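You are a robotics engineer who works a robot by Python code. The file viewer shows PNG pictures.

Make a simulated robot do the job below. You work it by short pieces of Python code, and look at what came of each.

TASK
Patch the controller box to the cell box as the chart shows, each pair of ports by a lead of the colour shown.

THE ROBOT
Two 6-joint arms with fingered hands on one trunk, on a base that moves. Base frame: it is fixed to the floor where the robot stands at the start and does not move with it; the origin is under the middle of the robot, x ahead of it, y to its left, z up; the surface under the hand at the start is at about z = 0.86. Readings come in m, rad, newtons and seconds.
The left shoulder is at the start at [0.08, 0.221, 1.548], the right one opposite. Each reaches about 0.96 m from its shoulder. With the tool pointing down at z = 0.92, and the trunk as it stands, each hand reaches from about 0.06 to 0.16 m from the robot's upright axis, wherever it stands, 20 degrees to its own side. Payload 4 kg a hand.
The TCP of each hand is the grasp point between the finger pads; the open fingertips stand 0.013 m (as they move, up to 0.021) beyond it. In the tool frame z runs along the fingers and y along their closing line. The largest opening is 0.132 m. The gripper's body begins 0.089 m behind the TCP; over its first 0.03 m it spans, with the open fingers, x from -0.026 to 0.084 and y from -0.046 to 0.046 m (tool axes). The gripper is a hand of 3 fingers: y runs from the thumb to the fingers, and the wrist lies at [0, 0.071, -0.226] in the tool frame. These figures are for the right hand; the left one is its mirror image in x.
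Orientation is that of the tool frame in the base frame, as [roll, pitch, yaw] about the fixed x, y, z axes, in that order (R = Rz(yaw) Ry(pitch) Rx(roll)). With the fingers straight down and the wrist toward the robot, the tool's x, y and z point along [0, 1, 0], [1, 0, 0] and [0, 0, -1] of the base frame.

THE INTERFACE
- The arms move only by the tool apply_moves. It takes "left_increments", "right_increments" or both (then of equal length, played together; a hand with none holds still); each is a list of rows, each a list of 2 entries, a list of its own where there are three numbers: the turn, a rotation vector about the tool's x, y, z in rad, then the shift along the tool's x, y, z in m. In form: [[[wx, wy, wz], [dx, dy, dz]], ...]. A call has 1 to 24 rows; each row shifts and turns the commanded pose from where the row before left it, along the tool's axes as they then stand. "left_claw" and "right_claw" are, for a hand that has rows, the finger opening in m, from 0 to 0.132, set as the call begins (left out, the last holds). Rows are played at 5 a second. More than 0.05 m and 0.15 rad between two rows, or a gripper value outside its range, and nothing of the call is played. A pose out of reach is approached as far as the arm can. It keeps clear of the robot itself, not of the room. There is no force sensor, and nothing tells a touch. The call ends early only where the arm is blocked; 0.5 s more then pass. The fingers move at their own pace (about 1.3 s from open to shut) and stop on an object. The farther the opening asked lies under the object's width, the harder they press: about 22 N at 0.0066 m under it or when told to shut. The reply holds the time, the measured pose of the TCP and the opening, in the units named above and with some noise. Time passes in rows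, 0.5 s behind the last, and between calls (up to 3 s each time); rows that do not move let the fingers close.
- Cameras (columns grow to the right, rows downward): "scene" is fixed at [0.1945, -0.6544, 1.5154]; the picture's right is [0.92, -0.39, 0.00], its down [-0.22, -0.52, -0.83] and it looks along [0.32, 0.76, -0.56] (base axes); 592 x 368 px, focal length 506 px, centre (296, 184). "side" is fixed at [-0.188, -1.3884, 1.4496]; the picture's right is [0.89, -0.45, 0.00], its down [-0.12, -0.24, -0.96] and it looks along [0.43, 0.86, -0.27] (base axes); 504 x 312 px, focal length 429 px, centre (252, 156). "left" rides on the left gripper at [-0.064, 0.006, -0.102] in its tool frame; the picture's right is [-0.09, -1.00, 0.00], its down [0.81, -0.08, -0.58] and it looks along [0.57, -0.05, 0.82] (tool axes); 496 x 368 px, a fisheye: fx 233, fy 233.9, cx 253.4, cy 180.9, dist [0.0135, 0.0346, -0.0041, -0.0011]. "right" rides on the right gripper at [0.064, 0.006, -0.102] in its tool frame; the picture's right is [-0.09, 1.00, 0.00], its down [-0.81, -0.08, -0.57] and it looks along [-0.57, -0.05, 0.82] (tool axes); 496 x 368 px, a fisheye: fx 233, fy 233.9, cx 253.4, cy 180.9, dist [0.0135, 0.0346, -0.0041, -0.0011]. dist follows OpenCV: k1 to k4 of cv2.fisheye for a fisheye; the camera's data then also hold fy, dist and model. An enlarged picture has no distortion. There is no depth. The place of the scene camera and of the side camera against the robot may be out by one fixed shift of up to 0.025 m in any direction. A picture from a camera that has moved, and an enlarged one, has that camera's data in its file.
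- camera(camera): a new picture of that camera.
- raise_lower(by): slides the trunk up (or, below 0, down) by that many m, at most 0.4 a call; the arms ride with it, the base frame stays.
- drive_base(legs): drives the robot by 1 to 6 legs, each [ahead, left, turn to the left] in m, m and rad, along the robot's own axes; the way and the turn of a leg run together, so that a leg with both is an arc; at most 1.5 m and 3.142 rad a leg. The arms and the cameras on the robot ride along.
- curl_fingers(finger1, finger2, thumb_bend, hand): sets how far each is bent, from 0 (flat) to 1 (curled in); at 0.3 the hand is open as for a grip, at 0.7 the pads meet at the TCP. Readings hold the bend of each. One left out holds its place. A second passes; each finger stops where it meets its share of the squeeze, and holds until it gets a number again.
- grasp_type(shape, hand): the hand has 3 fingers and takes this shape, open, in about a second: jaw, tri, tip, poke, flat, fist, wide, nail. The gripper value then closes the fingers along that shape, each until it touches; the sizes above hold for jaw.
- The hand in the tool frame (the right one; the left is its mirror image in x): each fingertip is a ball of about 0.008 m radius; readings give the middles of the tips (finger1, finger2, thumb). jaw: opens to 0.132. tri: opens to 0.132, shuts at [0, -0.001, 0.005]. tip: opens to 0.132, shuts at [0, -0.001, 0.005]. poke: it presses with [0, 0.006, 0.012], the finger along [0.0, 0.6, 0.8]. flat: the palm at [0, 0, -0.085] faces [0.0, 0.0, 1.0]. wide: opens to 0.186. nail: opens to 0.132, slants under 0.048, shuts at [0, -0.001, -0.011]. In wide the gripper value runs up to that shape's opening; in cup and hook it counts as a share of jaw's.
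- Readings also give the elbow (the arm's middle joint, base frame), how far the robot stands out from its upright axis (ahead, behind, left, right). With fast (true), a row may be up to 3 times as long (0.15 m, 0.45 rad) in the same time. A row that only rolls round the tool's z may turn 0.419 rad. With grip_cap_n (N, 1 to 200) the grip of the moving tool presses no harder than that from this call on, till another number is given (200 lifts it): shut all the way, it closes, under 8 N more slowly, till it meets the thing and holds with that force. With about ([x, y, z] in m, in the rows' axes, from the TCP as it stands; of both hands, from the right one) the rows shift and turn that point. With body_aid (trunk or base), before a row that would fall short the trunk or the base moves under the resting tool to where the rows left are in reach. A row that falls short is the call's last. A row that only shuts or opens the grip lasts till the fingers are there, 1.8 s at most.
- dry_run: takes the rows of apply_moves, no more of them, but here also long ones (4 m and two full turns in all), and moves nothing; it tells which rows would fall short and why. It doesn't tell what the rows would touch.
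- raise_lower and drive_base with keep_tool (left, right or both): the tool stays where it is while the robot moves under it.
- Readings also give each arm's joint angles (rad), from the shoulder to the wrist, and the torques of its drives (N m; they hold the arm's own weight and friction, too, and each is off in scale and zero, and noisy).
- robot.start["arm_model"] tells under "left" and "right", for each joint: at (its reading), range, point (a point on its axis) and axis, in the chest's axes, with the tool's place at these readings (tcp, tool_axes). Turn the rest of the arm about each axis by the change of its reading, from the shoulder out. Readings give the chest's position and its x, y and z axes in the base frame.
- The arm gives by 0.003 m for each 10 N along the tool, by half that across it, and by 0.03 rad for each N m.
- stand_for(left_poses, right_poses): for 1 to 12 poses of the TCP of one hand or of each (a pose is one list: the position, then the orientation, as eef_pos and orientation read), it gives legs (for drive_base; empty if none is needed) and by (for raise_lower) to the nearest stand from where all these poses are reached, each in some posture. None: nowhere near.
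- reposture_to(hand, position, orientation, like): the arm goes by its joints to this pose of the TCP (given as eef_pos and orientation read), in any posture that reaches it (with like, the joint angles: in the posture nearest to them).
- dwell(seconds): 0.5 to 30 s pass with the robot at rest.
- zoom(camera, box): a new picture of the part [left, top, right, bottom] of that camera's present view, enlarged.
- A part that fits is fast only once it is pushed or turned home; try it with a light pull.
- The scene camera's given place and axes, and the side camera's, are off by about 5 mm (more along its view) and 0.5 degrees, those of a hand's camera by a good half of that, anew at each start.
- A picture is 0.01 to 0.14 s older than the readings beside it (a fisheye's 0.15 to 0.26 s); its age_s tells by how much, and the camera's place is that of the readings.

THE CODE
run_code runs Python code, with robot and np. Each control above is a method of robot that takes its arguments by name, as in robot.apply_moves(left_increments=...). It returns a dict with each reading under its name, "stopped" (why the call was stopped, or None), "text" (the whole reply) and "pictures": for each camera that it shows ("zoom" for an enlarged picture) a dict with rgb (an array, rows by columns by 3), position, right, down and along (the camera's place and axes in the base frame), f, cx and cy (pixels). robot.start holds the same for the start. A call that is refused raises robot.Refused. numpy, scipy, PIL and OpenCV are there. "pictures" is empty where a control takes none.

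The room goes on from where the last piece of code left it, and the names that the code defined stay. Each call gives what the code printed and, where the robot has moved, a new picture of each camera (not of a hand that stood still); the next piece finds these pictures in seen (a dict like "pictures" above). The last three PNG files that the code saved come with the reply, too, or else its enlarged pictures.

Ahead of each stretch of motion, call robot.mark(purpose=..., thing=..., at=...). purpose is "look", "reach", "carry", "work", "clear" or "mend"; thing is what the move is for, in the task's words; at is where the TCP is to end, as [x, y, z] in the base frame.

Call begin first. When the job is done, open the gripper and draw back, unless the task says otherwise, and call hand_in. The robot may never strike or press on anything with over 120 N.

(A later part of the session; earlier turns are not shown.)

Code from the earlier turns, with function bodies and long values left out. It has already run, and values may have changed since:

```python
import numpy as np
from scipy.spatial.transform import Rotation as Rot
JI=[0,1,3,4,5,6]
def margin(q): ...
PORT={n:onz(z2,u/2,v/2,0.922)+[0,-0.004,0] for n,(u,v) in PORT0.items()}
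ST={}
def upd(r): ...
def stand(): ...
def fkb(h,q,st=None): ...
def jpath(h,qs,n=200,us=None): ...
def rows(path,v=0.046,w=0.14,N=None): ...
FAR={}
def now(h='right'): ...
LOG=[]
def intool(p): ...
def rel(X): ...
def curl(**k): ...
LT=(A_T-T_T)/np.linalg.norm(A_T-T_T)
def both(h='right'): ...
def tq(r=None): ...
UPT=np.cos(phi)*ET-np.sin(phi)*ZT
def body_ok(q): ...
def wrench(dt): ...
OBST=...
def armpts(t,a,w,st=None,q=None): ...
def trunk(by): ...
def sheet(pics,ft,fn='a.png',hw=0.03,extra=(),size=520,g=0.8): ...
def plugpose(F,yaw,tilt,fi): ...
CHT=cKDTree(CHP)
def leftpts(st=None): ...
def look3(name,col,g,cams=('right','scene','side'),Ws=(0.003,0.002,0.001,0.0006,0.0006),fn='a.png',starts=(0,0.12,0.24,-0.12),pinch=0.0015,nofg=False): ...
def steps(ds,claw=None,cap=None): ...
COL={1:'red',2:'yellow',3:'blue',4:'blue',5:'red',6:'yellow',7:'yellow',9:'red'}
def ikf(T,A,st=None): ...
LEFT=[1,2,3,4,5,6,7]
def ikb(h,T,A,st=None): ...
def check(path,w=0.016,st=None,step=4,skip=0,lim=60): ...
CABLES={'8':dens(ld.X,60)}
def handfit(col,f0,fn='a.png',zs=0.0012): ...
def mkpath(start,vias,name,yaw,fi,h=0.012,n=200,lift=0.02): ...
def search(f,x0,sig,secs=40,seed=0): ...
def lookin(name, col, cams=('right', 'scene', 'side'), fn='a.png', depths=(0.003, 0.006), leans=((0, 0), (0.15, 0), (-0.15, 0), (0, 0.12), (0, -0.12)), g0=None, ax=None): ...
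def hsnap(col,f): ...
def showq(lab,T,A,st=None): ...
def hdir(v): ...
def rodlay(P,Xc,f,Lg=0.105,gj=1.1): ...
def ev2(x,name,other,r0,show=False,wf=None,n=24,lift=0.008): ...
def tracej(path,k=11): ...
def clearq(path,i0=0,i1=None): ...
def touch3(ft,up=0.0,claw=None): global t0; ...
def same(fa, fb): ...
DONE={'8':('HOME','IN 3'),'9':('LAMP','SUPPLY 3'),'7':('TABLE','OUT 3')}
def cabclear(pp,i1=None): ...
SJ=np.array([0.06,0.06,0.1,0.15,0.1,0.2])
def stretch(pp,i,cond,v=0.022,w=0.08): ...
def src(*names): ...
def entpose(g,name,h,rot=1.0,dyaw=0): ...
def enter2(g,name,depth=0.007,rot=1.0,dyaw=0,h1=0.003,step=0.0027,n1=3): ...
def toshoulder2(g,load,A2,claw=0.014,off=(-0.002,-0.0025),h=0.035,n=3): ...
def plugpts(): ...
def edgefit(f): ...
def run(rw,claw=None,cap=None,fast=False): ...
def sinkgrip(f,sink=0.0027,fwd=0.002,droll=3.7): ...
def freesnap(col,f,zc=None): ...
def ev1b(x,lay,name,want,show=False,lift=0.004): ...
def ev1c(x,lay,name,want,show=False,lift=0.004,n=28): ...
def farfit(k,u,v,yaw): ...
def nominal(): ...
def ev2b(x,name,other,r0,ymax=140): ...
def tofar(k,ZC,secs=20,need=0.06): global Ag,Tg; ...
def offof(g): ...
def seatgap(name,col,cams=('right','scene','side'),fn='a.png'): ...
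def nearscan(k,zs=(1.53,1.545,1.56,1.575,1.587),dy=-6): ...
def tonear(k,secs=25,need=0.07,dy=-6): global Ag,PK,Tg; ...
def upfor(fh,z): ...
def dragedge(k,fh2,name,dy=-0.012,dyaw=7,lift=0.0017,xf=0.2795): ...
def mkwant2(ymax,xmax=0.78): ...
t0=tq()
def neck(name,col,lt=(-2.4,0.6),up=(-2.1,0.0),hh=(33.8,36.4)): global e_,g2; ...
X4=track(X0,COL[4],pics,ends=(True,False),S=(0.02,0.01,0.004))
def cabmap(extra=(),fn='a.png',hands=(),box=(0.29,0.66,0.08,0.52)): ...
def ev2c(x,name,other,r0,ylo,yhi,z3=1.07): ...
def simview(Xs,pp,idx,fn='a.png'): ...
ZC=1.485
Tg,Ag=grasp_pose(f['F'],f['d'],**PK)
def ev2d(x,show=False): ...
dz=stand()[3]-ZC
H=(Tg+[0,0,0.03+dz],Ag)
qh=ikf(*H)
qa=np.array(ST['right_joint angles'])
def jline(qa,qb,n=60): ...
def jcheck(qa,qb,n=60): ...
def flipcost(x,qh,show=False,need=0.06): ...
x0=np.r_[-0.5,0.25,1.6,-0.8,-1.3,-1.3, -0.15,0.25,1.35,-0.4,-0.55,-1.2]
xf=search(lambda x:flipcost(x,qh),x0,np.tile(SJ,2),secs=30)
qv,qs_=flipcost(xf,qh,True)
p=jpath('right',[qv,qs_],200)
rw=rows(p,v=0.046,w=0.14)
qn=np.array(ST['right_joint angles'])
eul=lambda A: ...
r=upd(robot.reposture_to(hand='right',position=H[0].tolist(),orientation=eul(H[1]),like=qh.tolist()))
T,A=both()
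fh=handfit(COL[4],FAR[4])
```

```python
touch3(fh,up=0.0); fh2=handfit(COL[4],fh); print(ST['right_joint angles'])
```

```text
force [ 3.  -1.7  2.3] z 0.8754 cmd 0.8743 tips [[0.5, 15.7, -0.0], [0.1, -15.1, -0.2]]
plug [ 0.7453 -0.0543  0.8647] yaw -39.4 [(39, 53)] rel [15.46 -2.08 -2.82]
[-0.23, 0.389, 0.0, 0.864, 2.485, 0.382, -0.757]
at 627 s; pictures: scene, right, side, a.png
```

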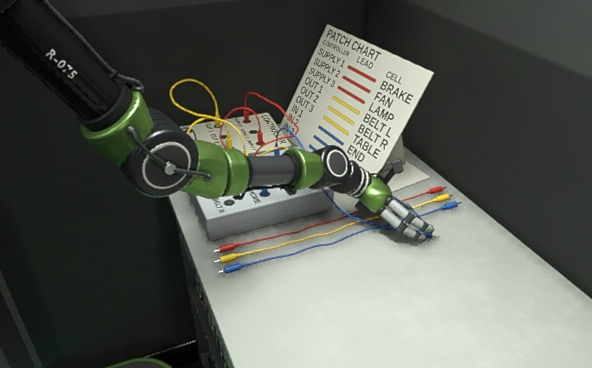

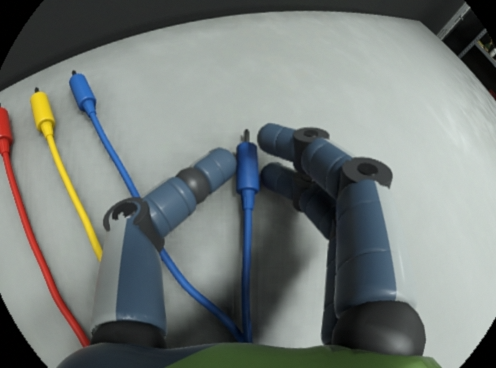

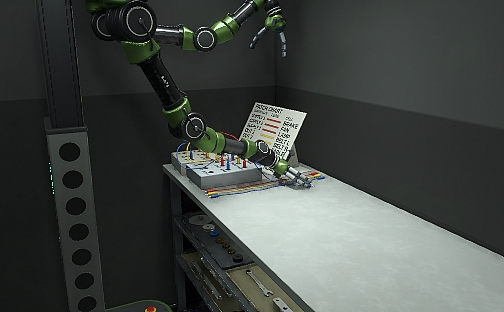

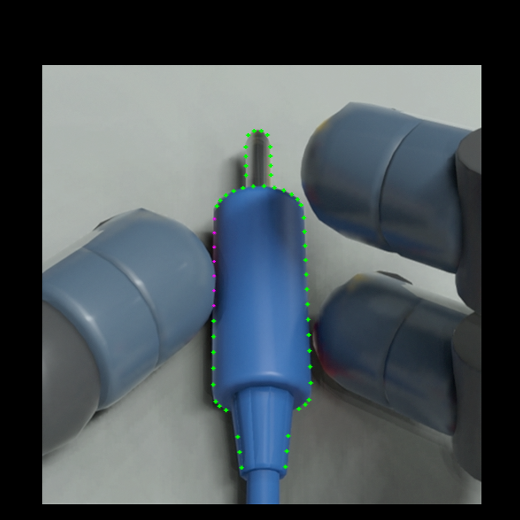

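```python
curl(finger2=0.705,thumb_bend=0.69)
tn,an=now(); f_=dict(F=an.T@(fh2['F']-tn),d=an.T@fh2['d']); f1=hsnap(COL[4],f_); print(wrench(tq()-t0).round(1))
tp=rel(ST['right_fingertips']); sheet([intool(f1['pics'][0])],f1,'b.png'); assert tp[1,1]-tp[2,1]<27.8
robot.mark(purpose='carry',thing='blue lead: other plug to IN 2',at=plugpose(PORT['IN 2']+[0,0,0.0255],19,0,f1)[0].tolist())
steps([(0,0,1.0),(0,0,1.0),(0,0,2),(0,0,3),(0,0,4)])
f2=hsnap(COL[4],f1); same(f1,f2); sheet([intool(f2['pics'][0])],f2,'a.png')
```

```text
bend [0.66, 0.67, 0.67] tips rel [[10.24, 6.43, 20.48], [0.51, 13.55, -0.16], [0.5, -14.04, -0.09]] w 0.0147
t 628.3 F [16.2 -1.  -2.4] lat/up [-4.9 -1.3] off [-0.6  1.9] [(36, 46)] [0.66, 0.67, 0.67] [[0.5, 13.6, -0.2], [0.5, -14.0, -0.1]]
[ 0.1 -0.8  4.8]
t 630.5 F [15.8 -2.3 -3.6] lat/up [0.4 2.7] off [0.2 3.6] [(39, 47)] [0.66, 0.7, 0.67] [[-0.7, 11.5, -0.9], [-0.1, -15.9, -0.8]]
moved in view: face [-1.5  0.6] tail [-4.7  0.9]
at 631 s; pictures: scene, right, side, b.png, a.png
```

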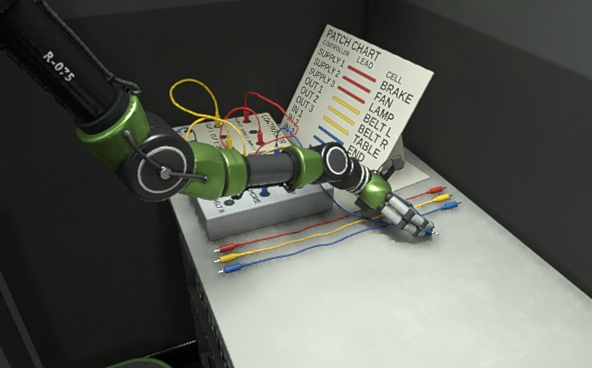

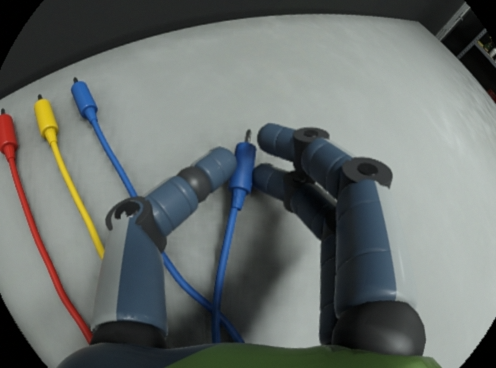

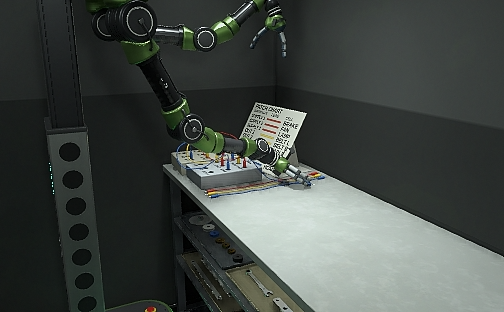

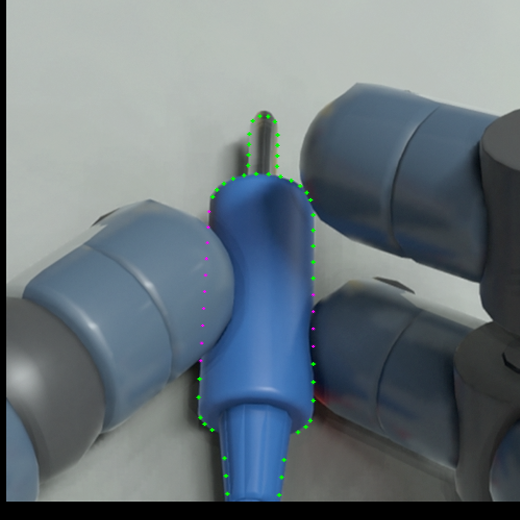

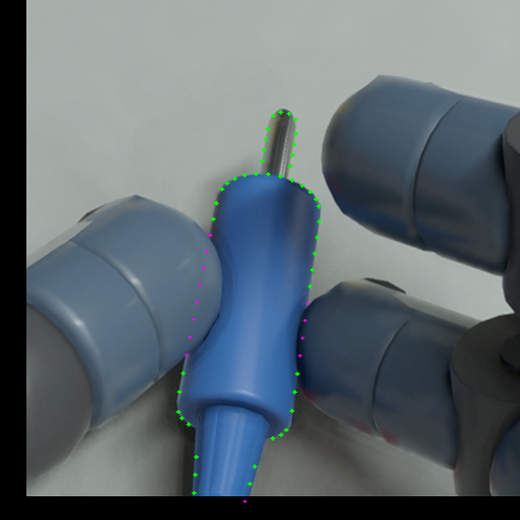

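```python
CABLES.pop('4',None); fi=dict(F=f2['F'],d=f2['d']); start=both(); r0=rodlay(PORT['GATE'],X4[1:-1],dict(F=start[0]+start[1]@fi['F'],d=start[1]@fi['d']))
x1=np.r_[0.67,-0.08,0.92,97,74,120, 0.50,-0.055,1.03,52,43,78, 0.43,0.11,1.07,29,16,45, 0.405,0.33,1.065,17,8,-32, 0.415,0.402,1.025,14,-5,23, 19]
Xs=ev2(x1,'IN 2','GATE',r0,show=True,lift=0.005,n=28)
pp=mkpath(start,x1[:-1].reshape(-1,6),'IN 2',x1[-1],fi,lift=0.005); print(check(pp)); print(cabclear(pp)[::8].round(0))
print([round(float(margin(ikb('right',*pp[i],stand()))),2) for i in range(0,200,8)])
```

```text
cost 20.7 pen 1.8 touch 2.4 low 0.0 rows 25
 Mp [ 9 10 10 10 10  9  8  6  4  3  1  1  1  1  3  5  6  7  7  7  7  8  9 10 11 10  8  5  2]
 My [ 5  8 10 12 13 15 17 18 19 18 16 14 10  6  1 -1 -1 -1  0  1  3  5  6  6  7  7  8  8  8]
 cl [34 36 37 37 38 39 39 39 39 39 39 37 36 35 34 34 34 34 34 35 35 36 36 37 37 37 37 36 36]
 Tw [   0   -6  -10  -10  -10  -10  -10   -6    2   14   28   42   54   61   58   47   35   22    9   -6  -20  -36  -53  -69  -85  -99 -112 -126 -137]
 un [16 10 14 11  1  0  0  0  0  0  0  0  0  0  0  0  0  0  0  0  0  0  0  0  0  0  0  0  0]
[[  0.67  -0.08   0.92  97.    74.   120.  ]
 [  0.5   -0.06   1.03  52.    43.    78.  ]
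 [  0.43   0.11   1.07  29.    16.    45.  ]
 [  0.4    0.33   1.06  17.     8.   -32.  ]
 [  0.42   0.4    1.02  14.    -5.    23.  ]] 19.0 arch twist -152 {'SUPPLY 2': (13, 166), 'SUPPLY 3': (15, 146)}
margin (0.02, 32, 4) body 0.12 dq 0.10 rows 25 qend [-1.25  0.29  1.45  2.16  1.74  2.04] {'cell': (29, 'flange', 0), 'ctrl': (21, 'B0', 199), 'chart': (53, 'ball', 0), 'table': (7, 'T0', 0), 'left': (43, 'wrist', 184), 'face': (41, 'ball', 0), 'cab8': (21, 'T2', 199), 'cab9': (37, 'fore', 0), 'cab7': (9, 'T2', 199), 'cab6': (-7, 'T1', 196)}
[ 37.  55.  75.  96. 111. 115. 123. 136. 152. 170. 174. 177. 157. 133. 117. 103.  94.  83.  86.  63.  38.  32.  27.   8.   1.]
[0.32, 0.2, 0.12, 0.07, 0.02, 0.09, 0.15, 0.18, 0.21, 0.23, 0.24, 0.25, 0.29, 0.32, 0.29, 0.26, 0.24, 0.2, 0.16, 0.12, 0.09, 0.08, 0.13, 0.17, 0.21]
at 631 s; pictures: none, as the robot has not moved
```

```python
x1=np.r_[0.67,-0.085,0.915,94,76,113, 0.50,-0.055,1.03,50,43,76, 0.43,0.11,1.07,29,16,45, 0.405,0.33,1.06,19,6,-32, 0.415,0.402,1.025,16,-5,23, 20]
Xs=ev2(x1,'IN 2','GATE',r0,show=True,lift=0.003,n=28)
pp=mkpath(start,x1[:-1].reshape(-1,6),'IN 2',x1[-1],fi,lift=0.003); print(check(pp)); print(cabclear(pp)[::8].round(0))
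print([round(float(margin(ikb('right',*pp[i],stand()))),2) for i in range(0,200,8)])
```

```text
cost 18.8 pen 0.0 touch 2.4 low 0.0 rows 24
 Mp [ 9 10 10 11 10 10  9  7  5  3  1  0  1  2  4  5  6  7  7  7  7  8  9 10 11 11  8  5  2]
 My [ 5  7  9 11 13 15 17 18 19 18 16 13  9  4  0 -2 -2 -1  0  1  4  6  6  7  7  7  8  8  8]
 cl [34 36 37 37 38 39 39 40 40 39 38 36 35 35 34 33 34 34 34 35 35 36 37 37 37 37 37 36 36]
 Tw [   0   -6  -10  -12  -13  -15  -15  -12   -3   11   27   44   58   64   59   47   35   21    8   -6  -20  -35  -52  -69  -85 -100 -113 -127 -138]
 un [16  9 15 12  2  2  0  0  0  0  0  0  0  0  0  0  0  0  0  0  0  0  0  0  0  0  0  0  0]
[[  0.67  -0.08   0.92  94.    76.   113.  ]
 [  0.5   -0.06   1.03  50.    43.    76.  ]
 [  0.43   0.11   1.07  29.    16.    45.  ]
 [  0.4    0.33   1.06  19.     6.   -32.  ]
 [  0.42   0.4    1.02  16.    -5.    23.  ]] 20.0 arch twist -153 {'SUPPLY 2': (13, 165), 'SUPPLY 3': (16, 145)}
margin (0.12, 168, 5) body 0.12 dq 0.10 rows 25 qend [-1.25  0.28  1.46  2.16  1.73  2.03] {'cell': (29, 'flange', 0), 'ctrl': (21, 'B0', 199), 'chart': (53, 'ball', 0), 'table': (7, 'T0', 0), 'left': (48, 'wrist', 184), 'face': (41, 'ball', 0), 'cab8': (21, 'T1', 199), 'cab9': (37, 'fore', 0), 'cab7': (9, 'T2', 199), 'cab6': (-6, 'T1', 196)}
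[ 37.  49.  63.  80.  96. 108. 118. 131. 147. 166. 172. 176. 156. 133. 116. 102.  93.  82.  85.  61.  35.  27.  24.   6.   1.]
[0.32, 0.28, 0.26, 0.26, 0.25, 0.26, 0.27, 0.28, 0.28, 0.28, 0.28, 0.28, 0.31, 0.33, 0.29, 0.26, 0.24, 0.21, 0.18, 0.15, 0.13, 0.12, 0.16, 0.2, 0.23]
at 631 s; pictures: none, as the robot has not moved
```

```python
i_=stretch(pp,0,lambda T:T[:,1]>0.02,v=0.026,w=0.085)
f3=hsnap(COL[4],f2); same(f2,f3); sheet([intool(f3['pics'][0])],f3,'b.png')
```

```text
at 107 [0.4621, 0.022, 1.0692] 22 rows
t 635.7 F [17.6  0.4 -3.4] lat/up [-1.1  6.4] off [0.3 5.4] [(32, 40)] [0.66, 0.68, 0.7] [[1.0, 13.0, -1.4], [1.2, -11.1, 1.7]]
moved in view: face [ 2.5 -0.8] tail [ 3.  -0.3]
at 636 s; pictures: scene, right, side, b.png
```

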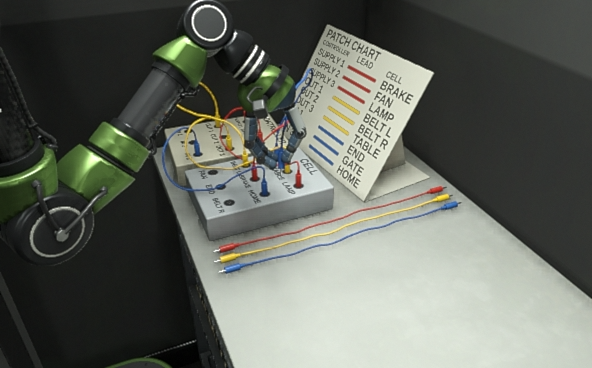

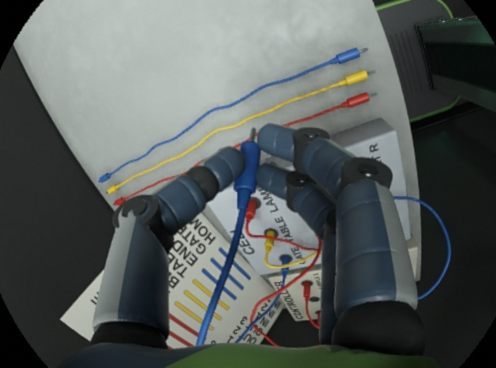

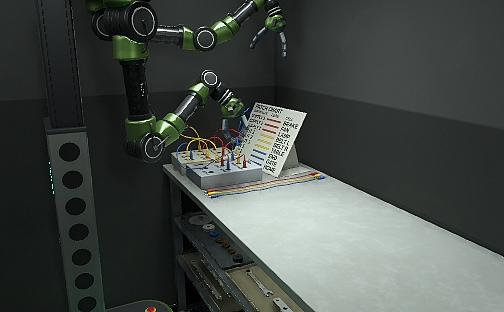

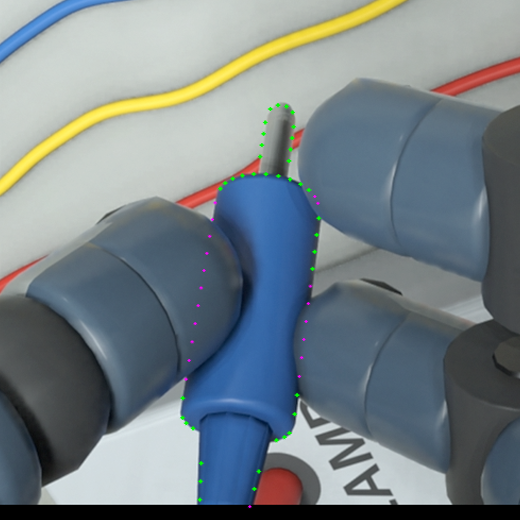

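```python
i_=stretch(pp,i_,lambda T:T[:,1]>9,v=0.025,w=0.085); print(i_)
if i_<199: i_=stretch(pp,i_,lambda T:T[:,1]>9,v=0.025,w=0.085)
g=look3('IN 2',COL[4],dict(F=f3['F'],d=f3['d']))
```

```text
at 199 [0.3743, 0.3957, 0.9654] 22 rows
199
right 5 discs [-1.  -1.2 -0.9  2.5 -1.2  3.1] rms 0.15
scores [np.float32(46.8), np.float32(46.9), np.float32(46.8), np.float32(46.7)]
IN 2 tip-port [-5.    0.72 11.84] lean deg [-2.7 -2.1] [(17, 26), (13, 24), (25, 33)] sd [0.06 0.06 0.06] | in hand [16.11  0.2  -2.11] [-0.8  6. ] pinch over face 14.7 off [0.6 3.8] hand-read [-0.2 -1.5 -1.6]
at 642 s; pictures: scene, right, side, a.png
```

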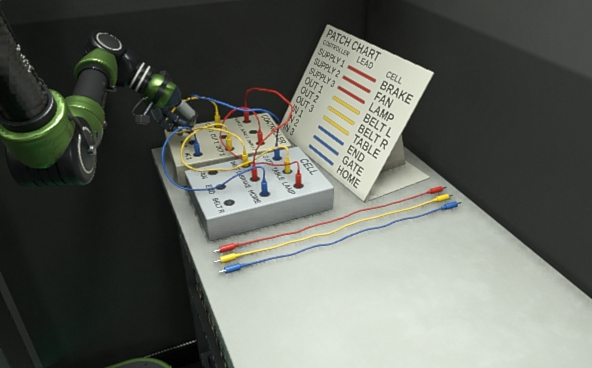

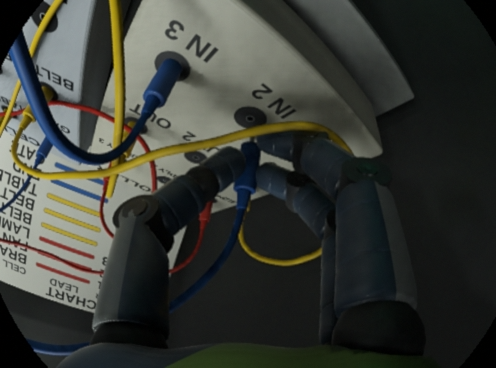

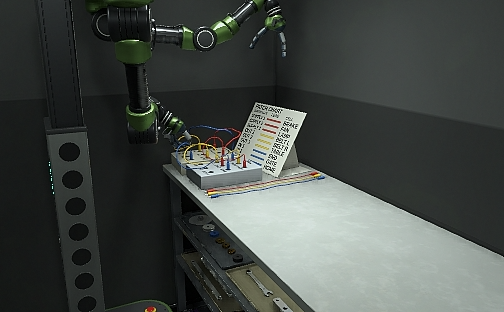

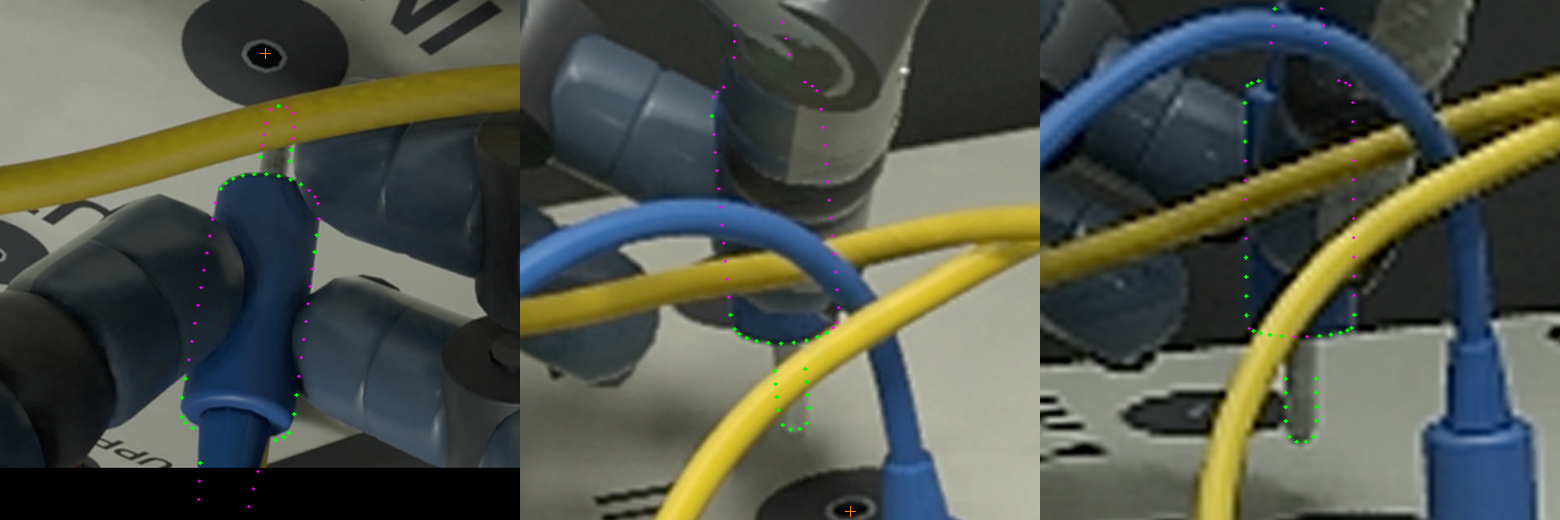

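```python
e3=entpose(g,'IN 2',-0.008,1.15); showq('ent',*e3); assert margin(ikf(*e3))>0.1
robot.mark(purpose='work',thing='blue lead: plug into IN 2',at=e3[0].tolist())
t0=tq(); enter2(g,'IN 2',0.008,1.15); w=wrench(tq()-t0); print(w.round(1))
g1=lookin('IN 2',COL[4])
```

```text
ent                    F [-1.26  0.25  1.42  2.13  1.65  2.14] m0.35 b0.14  N [-1.26  0.25  1.42 -1.01 -1.65 -1.01] m0.35 b0.14
[-1.   0.1  3.3]
right 2 discs [ 0.3 -1.9 -0.7  1.1 -1.   1.7] rms 0.02
IN 2 gap 7.3 lean [0.6 0.8] [(12, 21), (4, 5), (20, 27)] score 36 pinch over face 13.8 off [0.7 3.4] tips [[1.0, 13.0, -1.4], [1.2, -11.1, 1.7]] [0.66, 0.68, 0.7]
at 644 s; pictures: scene, right, side, a.png
```

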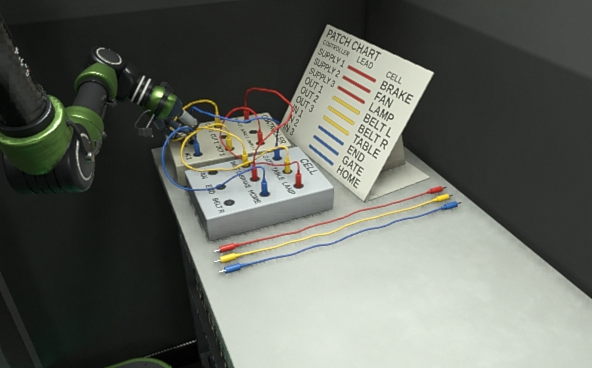

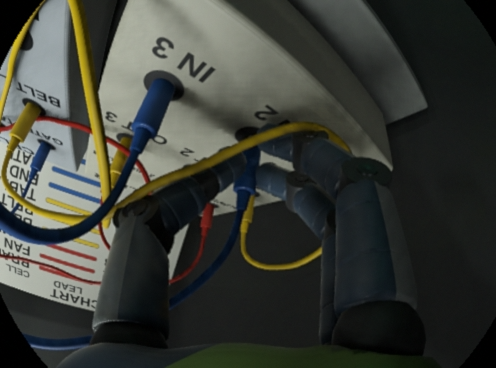

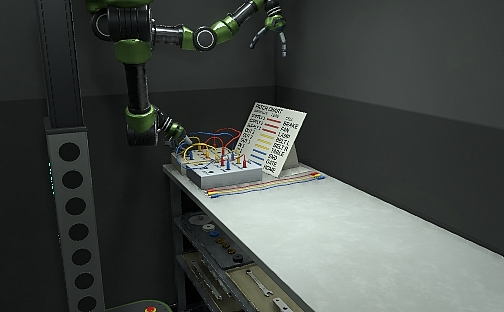

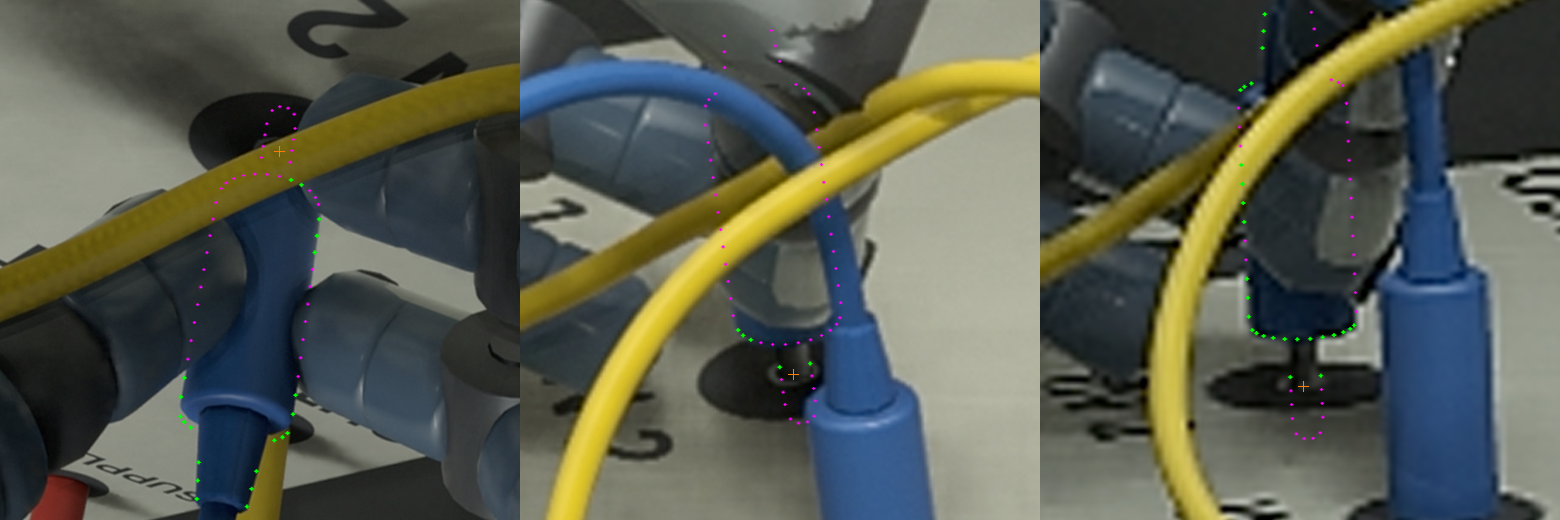

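```python
toshoulder2(g1,3.3,nominal(),off=(-0.0018,-0.002),h=0.0358); neck('IN 2',COL[4])
```

```text
shift [ 5.1  0.1 23.3]
right 5 discs [ 0.5 -2.1 -0.7  1.7  0.8  2.7] rms 0.1
IN 2 gap 6.7 lean [-2.1  2.5] [(24, 35), (17, 26), (18, 37)] score 75 pinch over face 36.5 off [0.8 0.7] tips [[0.1, 16.3, 1.0], [0.3, -17.0, -1.1]] [0.66, 0.66, 0.65]
not closed
at 645 s; pictures: scene, right, side, a.png
```

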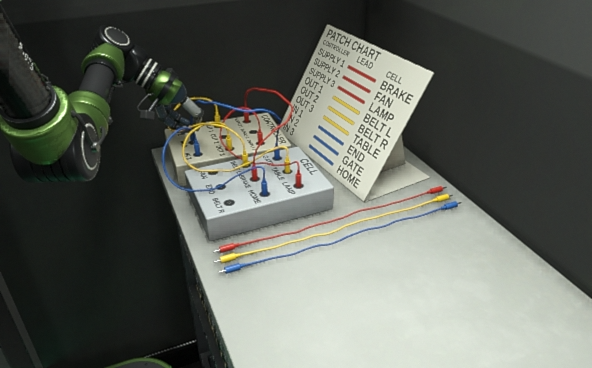

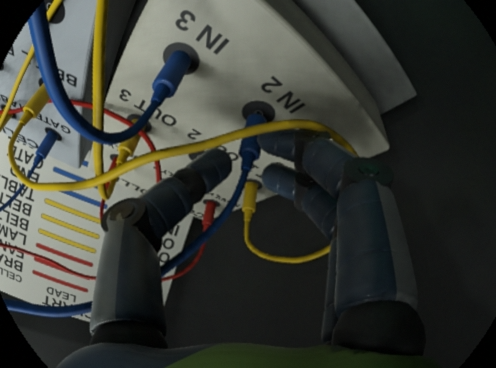

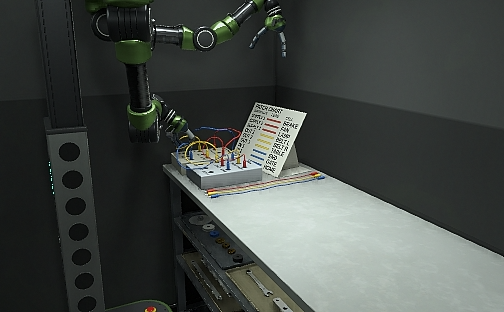

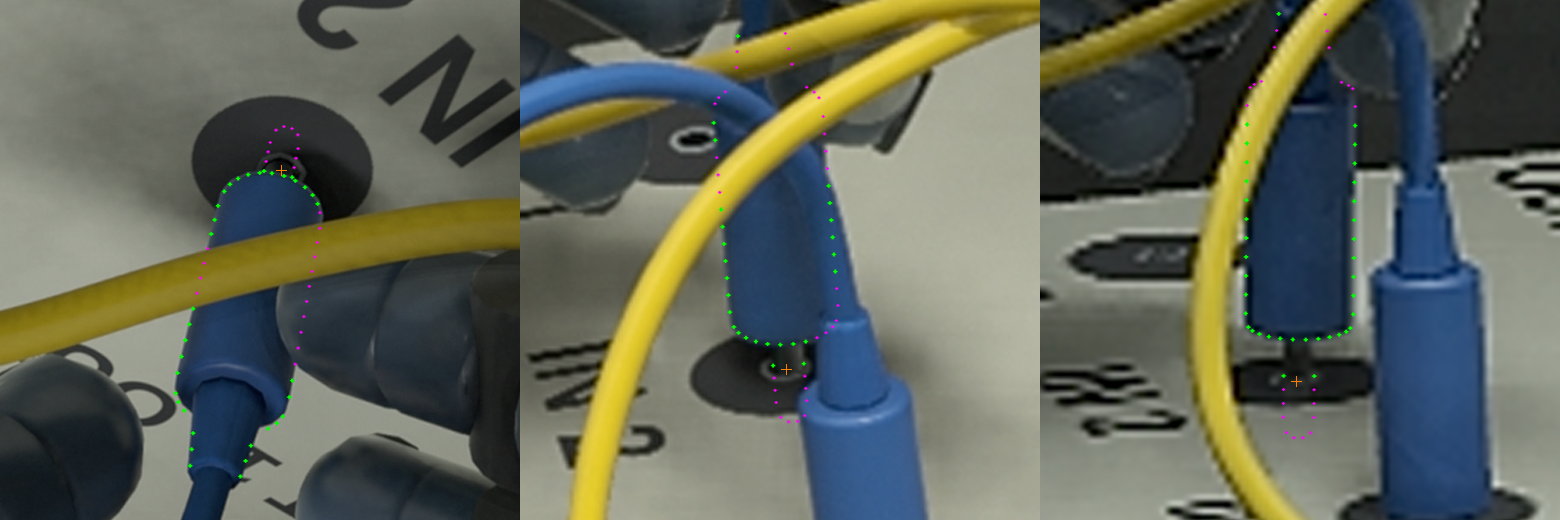

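```python
d_=-1.7*hdir(LT)-2.1*hdir(UPT); steps([(d_[0],d_[1],-1.0)]); neck('IN 2',COL[4])
```

```text
right 4 discs [-0.2 -1.3 -1.   0.5 -0.6  0.3] rms 0.05
IN 2 gap 6.7 lean [-2.1  2.6] [(23, 35), (16, 26), (20, 39)] score 77 pinch over face 36.2 off [-0.9 -1.6] tips [[0.1, 16.3, 1.0], [0.3, -17.0, -1.1]] [0.66, 0.66, 0.65]
bend [0.66, 0.69, 0.71] tips rel [[9.66, 7.38, 20.03], [0.2, 11.09, -2.74], [-0.05, -5.74, 3.58]] w 0.0083
right 4 discs [-0.9 -1.3 -0.6  0.5 -0.3  0.4] rms 0.01
IN 2 gap 6.9 lean [-0.4  2. ] [(19, 23), (15, 24), (22, 34)] score 65 pinch over face 35.8 off [ 0.6 -2.8] tips [[0.2, 11.1, -2.7], [-0.0, -5.7, 3.6]] [0.66, 0.69, 0.71]
closed; to axis [-0.3  1.7] LT 1.7 UPT -0.3
at 647 s; pictures: scene, right, side, a.png
```

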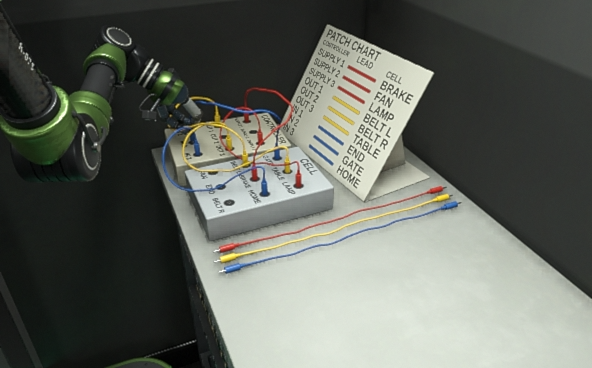

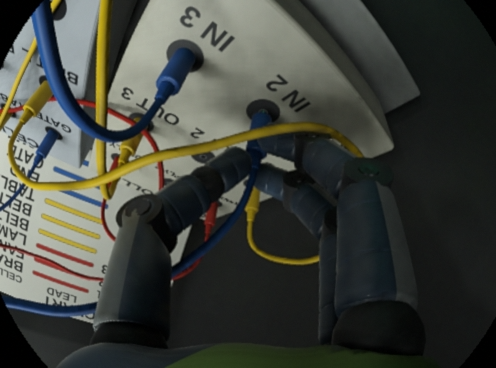

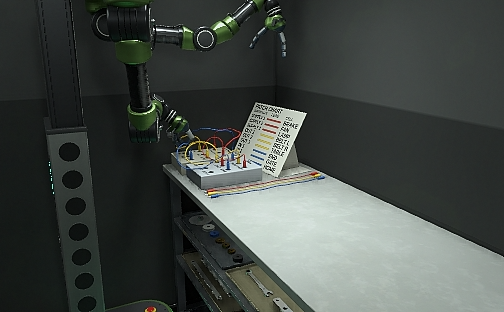

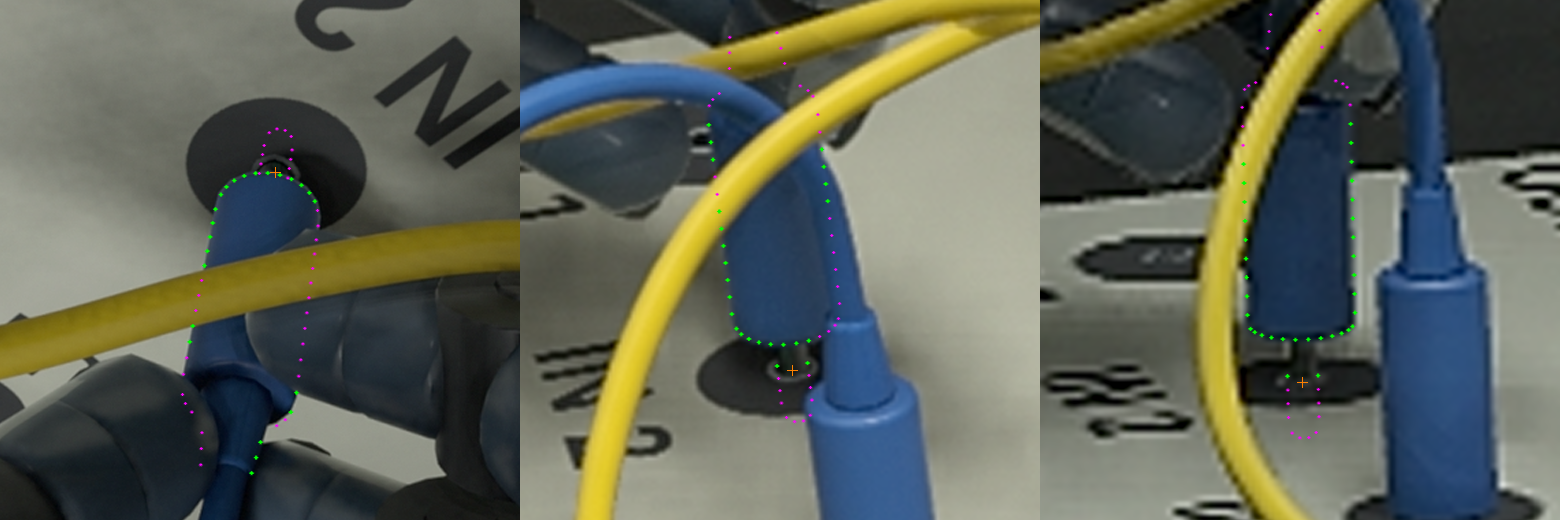

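```python
t0=tq(); dr=1.5*hdir(LT)+1.9*hdir(UPT); steps([(dr[0]*0.6,dr[1]*0.6,-1.2),(dr[0]*0.4,dr[1]*0.4,-2.3),(0,0,-2.6),(0,0,-2.6)]); print(wrench(tq()-t0).round(1))
g2=lookin('IN 2',COL[4]); e_=(PORT['IN 2']-(g2['F']-0.035*g2['d']))*1e3; print(e_[:2].round(1), e_@hdir(LT), e_@hdir(UPT))
```

```text
[0.9 0.8 4.4]
right 4 discs [-0.4 -2.6 -0.2  1.9 -0.3  1.9] rms 0.1
IN 2 gap 5.9 lean [2.3 0.8] [(20, 20), (13, 23), (21, 36)] score 61 pinch over face 31.8 off [-0.5 -3.4] tips [[-1.1, 9.8, -2.3], [0.4, -8.9, 2.2]] [0.66, 0.7, 0.71]
[1.9 0.9] 0.15816438183878012 -2.125306176542334
at 649 s; pictures: scene, right, side, a.png
```

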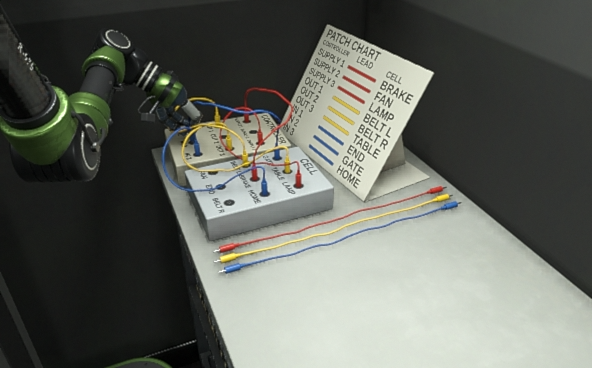

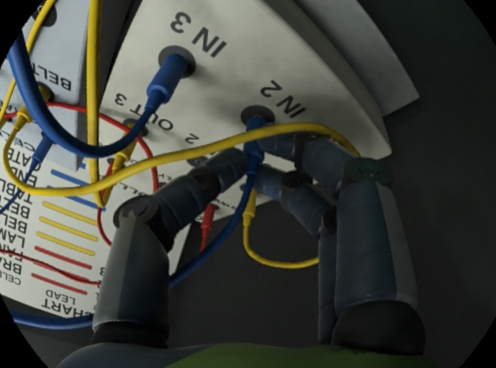

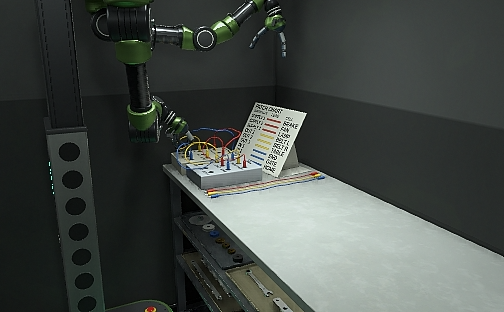

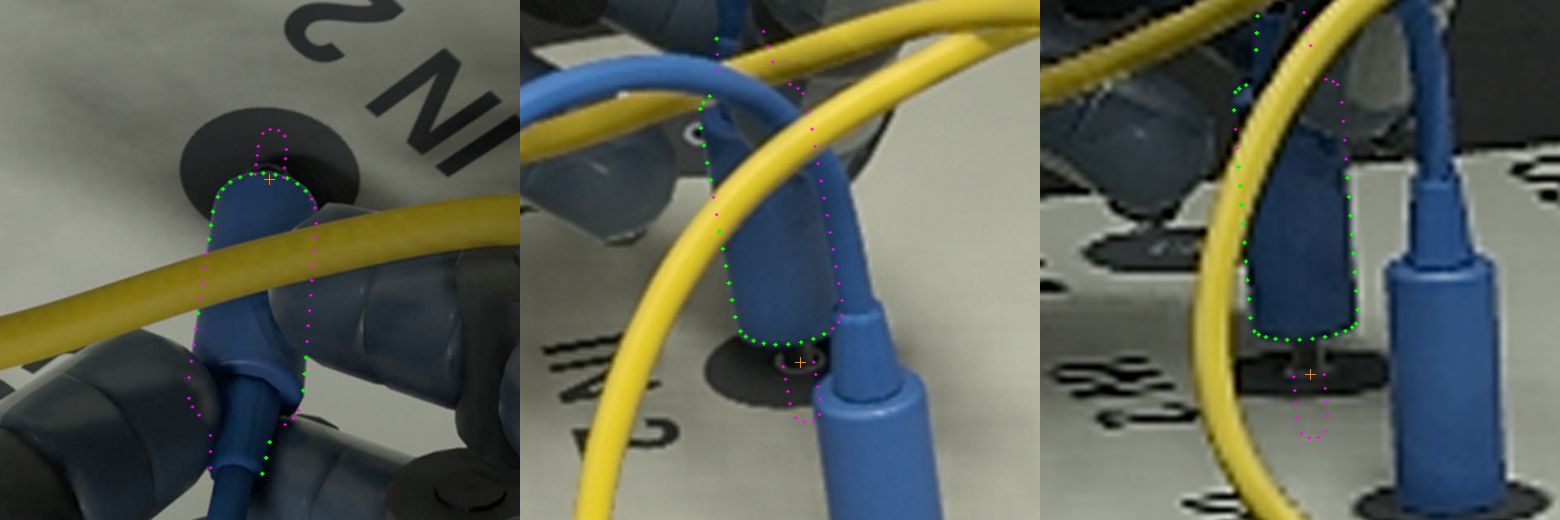

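```python
robot.mark(purpose='mend',thing='blue lead: plug in IN 2 (tips slid off its shoulder)',at=(both()[0]+[0,0,0.005]).tolist())
du=np.array([-0.02,0.03,-1]); du/=np.linalg.norm(du); gu=dict(g2,F=PORT['IN 2']-du*g2['gap'],d=du)
toshoulder2(gu,4.4,both()[1],off=(-0.0012,-0.0005),h=0.0355)
neck('IN 2',COL[4],up=(-1.3,0.4))
```

```text
shift [-0.4 -1.8  5.7]
right 5 discs [ 0.5 -2.  -1.3  1.6  1.3  1.8] rms 0.35
IN 2 gap 5.8 lean [1.3 2. ] [(23, 31), (16, 22), (23, 39)] score 78 pinch over face 33.8 off [-2.3 -1.1] tips [[0.2, 16.8, 1.2], [-0.2, -17.3, -1.8]] [0.66, 0.66, 0.65]
not closed
at 650 s; pictures: scene, right, side, a.png
```

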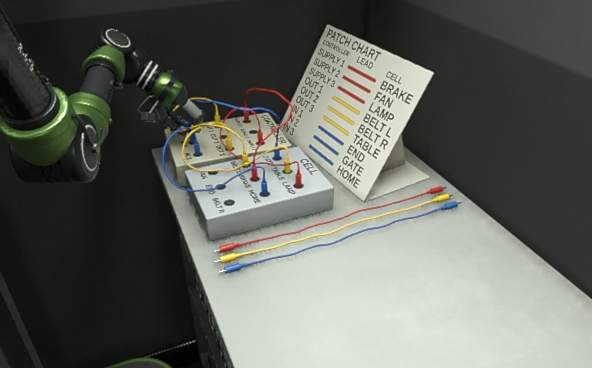

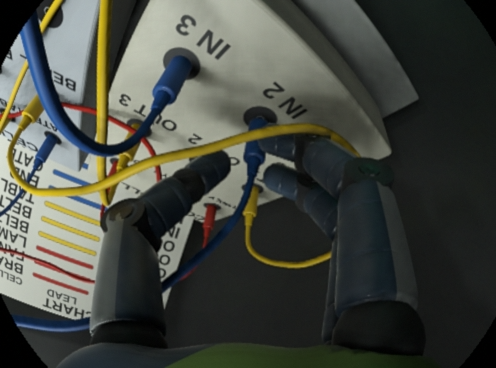

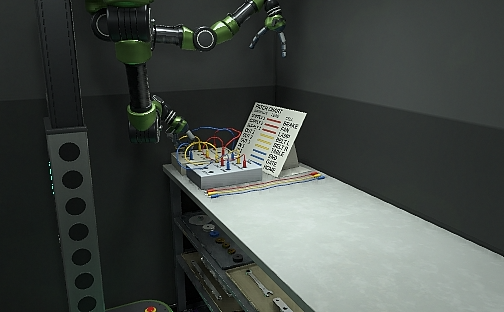

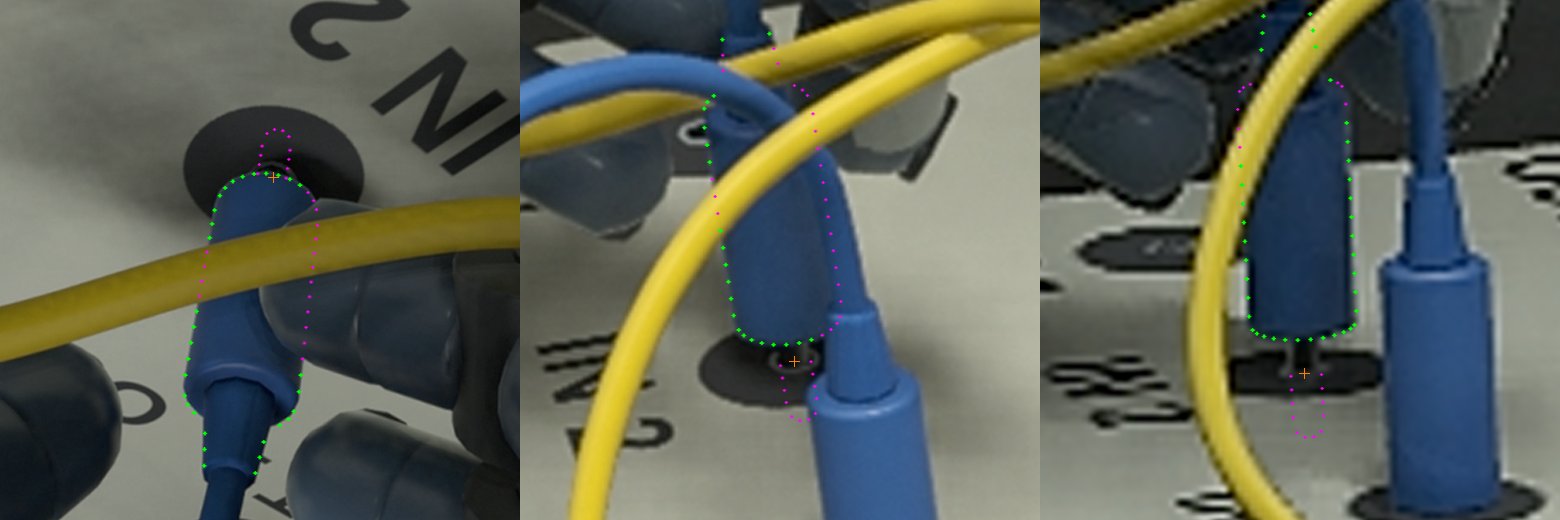

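```python
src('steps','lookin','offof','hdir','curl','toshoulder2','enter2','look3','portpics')
print(both()[0].round(4), DONE, LEFT, list(CABLES))
```

```text
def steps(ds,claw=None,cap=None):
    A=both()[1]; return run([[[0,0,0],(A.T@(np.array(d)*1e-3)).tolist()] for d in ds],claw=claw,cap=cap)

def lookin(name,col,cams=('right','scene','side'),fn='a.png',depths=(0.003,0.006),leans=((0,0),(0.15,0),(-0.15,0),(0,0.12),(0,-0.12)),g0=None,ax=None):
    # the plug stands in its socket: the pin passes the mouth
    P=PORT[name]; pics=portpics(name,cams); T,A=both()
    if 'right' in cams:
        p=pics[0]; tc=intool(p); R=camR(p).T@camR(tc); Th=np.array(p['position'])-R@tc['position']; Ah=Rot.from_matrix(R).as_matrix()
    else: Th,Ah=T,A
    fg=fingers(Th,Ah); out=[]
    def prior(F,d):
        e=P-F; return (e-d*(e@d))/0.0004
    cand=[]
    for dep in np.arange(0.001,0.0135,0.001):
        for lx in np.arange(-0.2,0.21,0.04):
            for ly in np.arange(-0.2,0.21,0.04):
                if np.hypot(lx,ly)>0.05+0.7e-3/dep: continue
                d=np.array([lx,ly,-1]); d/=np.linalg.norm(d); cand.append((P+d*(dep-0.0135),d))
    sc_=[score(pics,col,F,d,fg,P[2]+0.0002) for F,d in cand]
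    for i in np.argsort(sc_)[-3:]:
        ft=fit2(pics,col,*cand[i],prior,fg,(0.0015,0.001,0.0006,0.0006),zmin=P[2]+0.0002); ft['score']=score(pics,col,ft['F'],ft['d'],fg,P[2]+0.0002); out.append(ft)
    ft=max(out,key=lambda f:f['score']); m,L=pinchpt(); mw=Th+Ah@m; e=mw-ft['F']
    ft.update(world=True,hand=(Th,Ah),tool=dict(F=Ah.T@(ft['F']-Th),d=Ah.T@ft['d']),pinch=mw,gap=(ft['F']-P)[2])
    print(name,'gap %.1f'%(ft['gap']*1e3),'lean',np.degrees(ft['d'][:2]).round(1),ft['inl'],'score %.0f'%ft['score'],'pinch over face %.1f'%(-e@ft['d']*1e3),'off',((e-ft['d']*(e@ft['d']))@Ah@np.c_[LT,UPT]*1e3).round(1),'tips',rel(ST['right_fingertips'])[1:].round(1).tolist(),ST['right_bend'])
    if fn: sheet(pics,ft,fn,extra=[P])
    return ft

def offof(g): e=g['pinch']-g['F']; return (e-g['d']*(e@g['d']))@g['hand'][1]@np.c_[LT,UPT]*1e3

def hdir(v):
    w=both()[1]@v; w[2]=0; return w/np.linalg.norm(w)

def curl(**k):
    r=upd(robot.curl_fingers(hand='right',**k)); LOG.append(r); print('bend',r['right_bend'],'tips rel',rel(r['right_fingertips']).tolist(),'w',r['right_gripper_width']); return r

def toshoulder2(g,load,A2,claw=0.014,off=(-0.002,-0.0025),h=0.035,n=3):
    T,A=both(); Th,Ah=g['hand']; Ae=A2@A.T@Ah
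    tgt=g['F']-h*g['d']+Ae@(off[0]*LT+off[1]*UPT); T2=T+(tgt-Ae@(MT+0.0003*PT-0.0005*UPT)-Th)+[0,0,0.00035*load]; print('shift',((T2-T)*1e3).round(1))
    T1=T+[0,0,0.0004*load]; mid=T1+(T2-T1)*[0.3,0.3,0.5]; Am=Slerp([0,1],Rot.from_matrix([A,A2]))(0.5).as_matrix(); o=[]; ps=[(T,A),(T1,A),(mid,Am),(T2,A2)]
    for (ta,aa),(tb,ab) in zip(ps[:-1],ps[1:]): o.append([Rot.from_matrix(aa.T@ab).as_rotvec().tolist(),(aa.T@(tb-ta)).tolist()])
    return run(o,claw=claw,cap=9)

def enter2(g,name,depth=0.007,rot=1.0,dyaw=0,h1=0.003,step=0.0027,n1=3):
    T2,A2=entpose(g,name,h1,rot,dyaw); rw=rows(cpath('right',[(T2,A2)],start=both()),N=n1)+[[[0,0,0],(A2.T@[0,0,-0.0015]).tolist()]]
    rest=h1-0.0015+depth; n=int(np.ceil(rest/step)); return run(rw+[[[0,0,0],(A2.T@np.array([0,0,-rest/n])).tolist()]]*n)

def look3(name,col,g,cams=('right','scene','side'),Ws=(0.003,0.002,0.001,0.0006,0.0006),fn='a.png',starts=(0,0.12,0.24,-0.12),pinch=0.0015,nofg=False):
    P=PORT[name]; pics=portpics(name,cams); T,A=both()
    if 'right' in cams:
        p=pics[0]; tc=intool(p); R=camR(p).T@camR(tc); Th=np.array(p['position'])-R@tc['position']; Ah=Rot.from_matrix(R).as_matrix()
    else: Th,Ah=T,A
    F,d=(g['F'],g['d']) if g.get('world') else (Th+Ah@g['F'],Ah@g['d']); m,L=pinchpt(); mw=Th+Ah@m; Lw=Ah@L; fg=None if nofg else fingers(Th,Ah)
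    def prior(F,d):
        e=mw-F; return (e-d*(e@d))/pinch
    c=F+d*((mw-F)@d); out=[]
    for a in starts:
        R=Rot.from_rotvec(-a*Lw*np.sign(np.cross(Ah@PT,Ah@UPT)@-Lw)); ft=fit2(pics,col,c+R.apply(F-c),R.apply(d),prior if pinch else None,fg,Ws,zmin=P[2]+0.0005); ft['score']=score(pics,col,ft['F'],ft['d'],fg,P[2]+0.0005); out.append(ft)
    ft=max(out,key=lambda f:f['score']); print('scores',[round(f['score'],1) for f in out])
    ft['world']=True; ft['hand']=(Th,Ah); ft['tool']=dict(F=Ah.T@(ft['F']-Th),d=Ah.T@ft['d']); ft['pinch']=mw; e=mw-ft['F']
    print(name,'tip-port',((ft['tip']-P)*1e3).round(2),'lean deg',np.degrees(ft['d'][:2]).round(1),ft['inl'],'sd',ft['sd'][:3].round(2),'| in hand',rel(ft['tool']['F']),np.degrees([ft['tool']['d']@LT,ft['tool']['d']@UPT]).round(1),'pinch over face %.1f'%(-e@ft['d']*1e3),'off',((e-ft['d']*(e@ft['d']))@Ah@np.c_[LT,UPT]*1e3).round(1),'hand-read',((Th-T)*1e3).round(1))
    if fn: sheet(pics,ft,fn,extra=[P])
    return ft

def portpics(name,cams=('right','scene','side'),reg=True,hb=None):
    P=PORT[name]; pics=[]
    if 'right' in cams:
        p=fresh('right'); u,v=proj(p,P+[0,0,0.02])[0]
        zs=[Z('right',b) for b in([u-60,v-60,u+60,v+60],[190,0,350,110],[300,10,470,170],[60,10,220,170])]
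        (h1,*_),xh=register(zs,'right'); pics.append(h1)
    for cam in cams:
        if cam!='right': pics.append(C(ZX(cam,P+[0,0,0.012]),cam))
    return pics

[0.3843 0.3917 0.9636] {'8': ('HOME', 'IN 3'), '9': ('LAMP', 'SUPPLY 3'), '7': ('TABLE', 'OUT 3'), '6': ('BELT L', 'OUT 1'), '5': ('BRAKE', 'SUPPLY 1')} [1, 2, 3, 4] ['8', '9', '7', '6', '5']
at 650 s; pictures: none, as the robot has not moved
```

```python
robot.mark(purpose='work',thing='blue lead plug into IN 2',at=(PORT['IN 2']+[0,0,0.035]).tolist())
_d=1.5*hdir(LT)+0.4*hdir(UPT)+np.array([0,0,1.3]); print(_d.round(2))
steps([tuple(_d)])
ok_=neck('IN 2',COL[4],up=(-1.6,0.4))
```

```text
[-0.9   1.27  1.3 ]
right 5 discs [ 0.3 -2.2 -0.9  0.9  1.   2.1] rms 0.26
IN 2 gap 5.8 lean [1.  1.8] [(24, 32), (15, 21), (23, 39)] score 77 pinch over face 35.5 off [-1.2 -0.9] tips [[0.2, 16.8, 1.2], [-0.2, -16.2, -1.0]] [0.66, 0.66, 0.66]
bend [0.66, 0.69, 0.72] tips rel [[9.66, 7.38, 20.03], [0.93, 11.67, -1.82], [0.42, -7.42, 3.71]] w 0.0091
right 4 discs [ 0.6 -1.9 -0.9  0.5  0.7  2.2] rms 0.19
IN 2 gap 6.0 lean [0.9 2.1] [(17, 20), (11, 18), (22, 32)] score 55 pinch over face 34.6 off [ 1.2 -0.5] tips [[0.9, 11.7, -1.8], [0.4, -7.4, 3.7]] [0.66, 0.69, 0.72]
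closed; to axis [0.9 1.7] LT 1.3 UPT -1.4
at 652 s; pictures: scene, right, side, a.png
```

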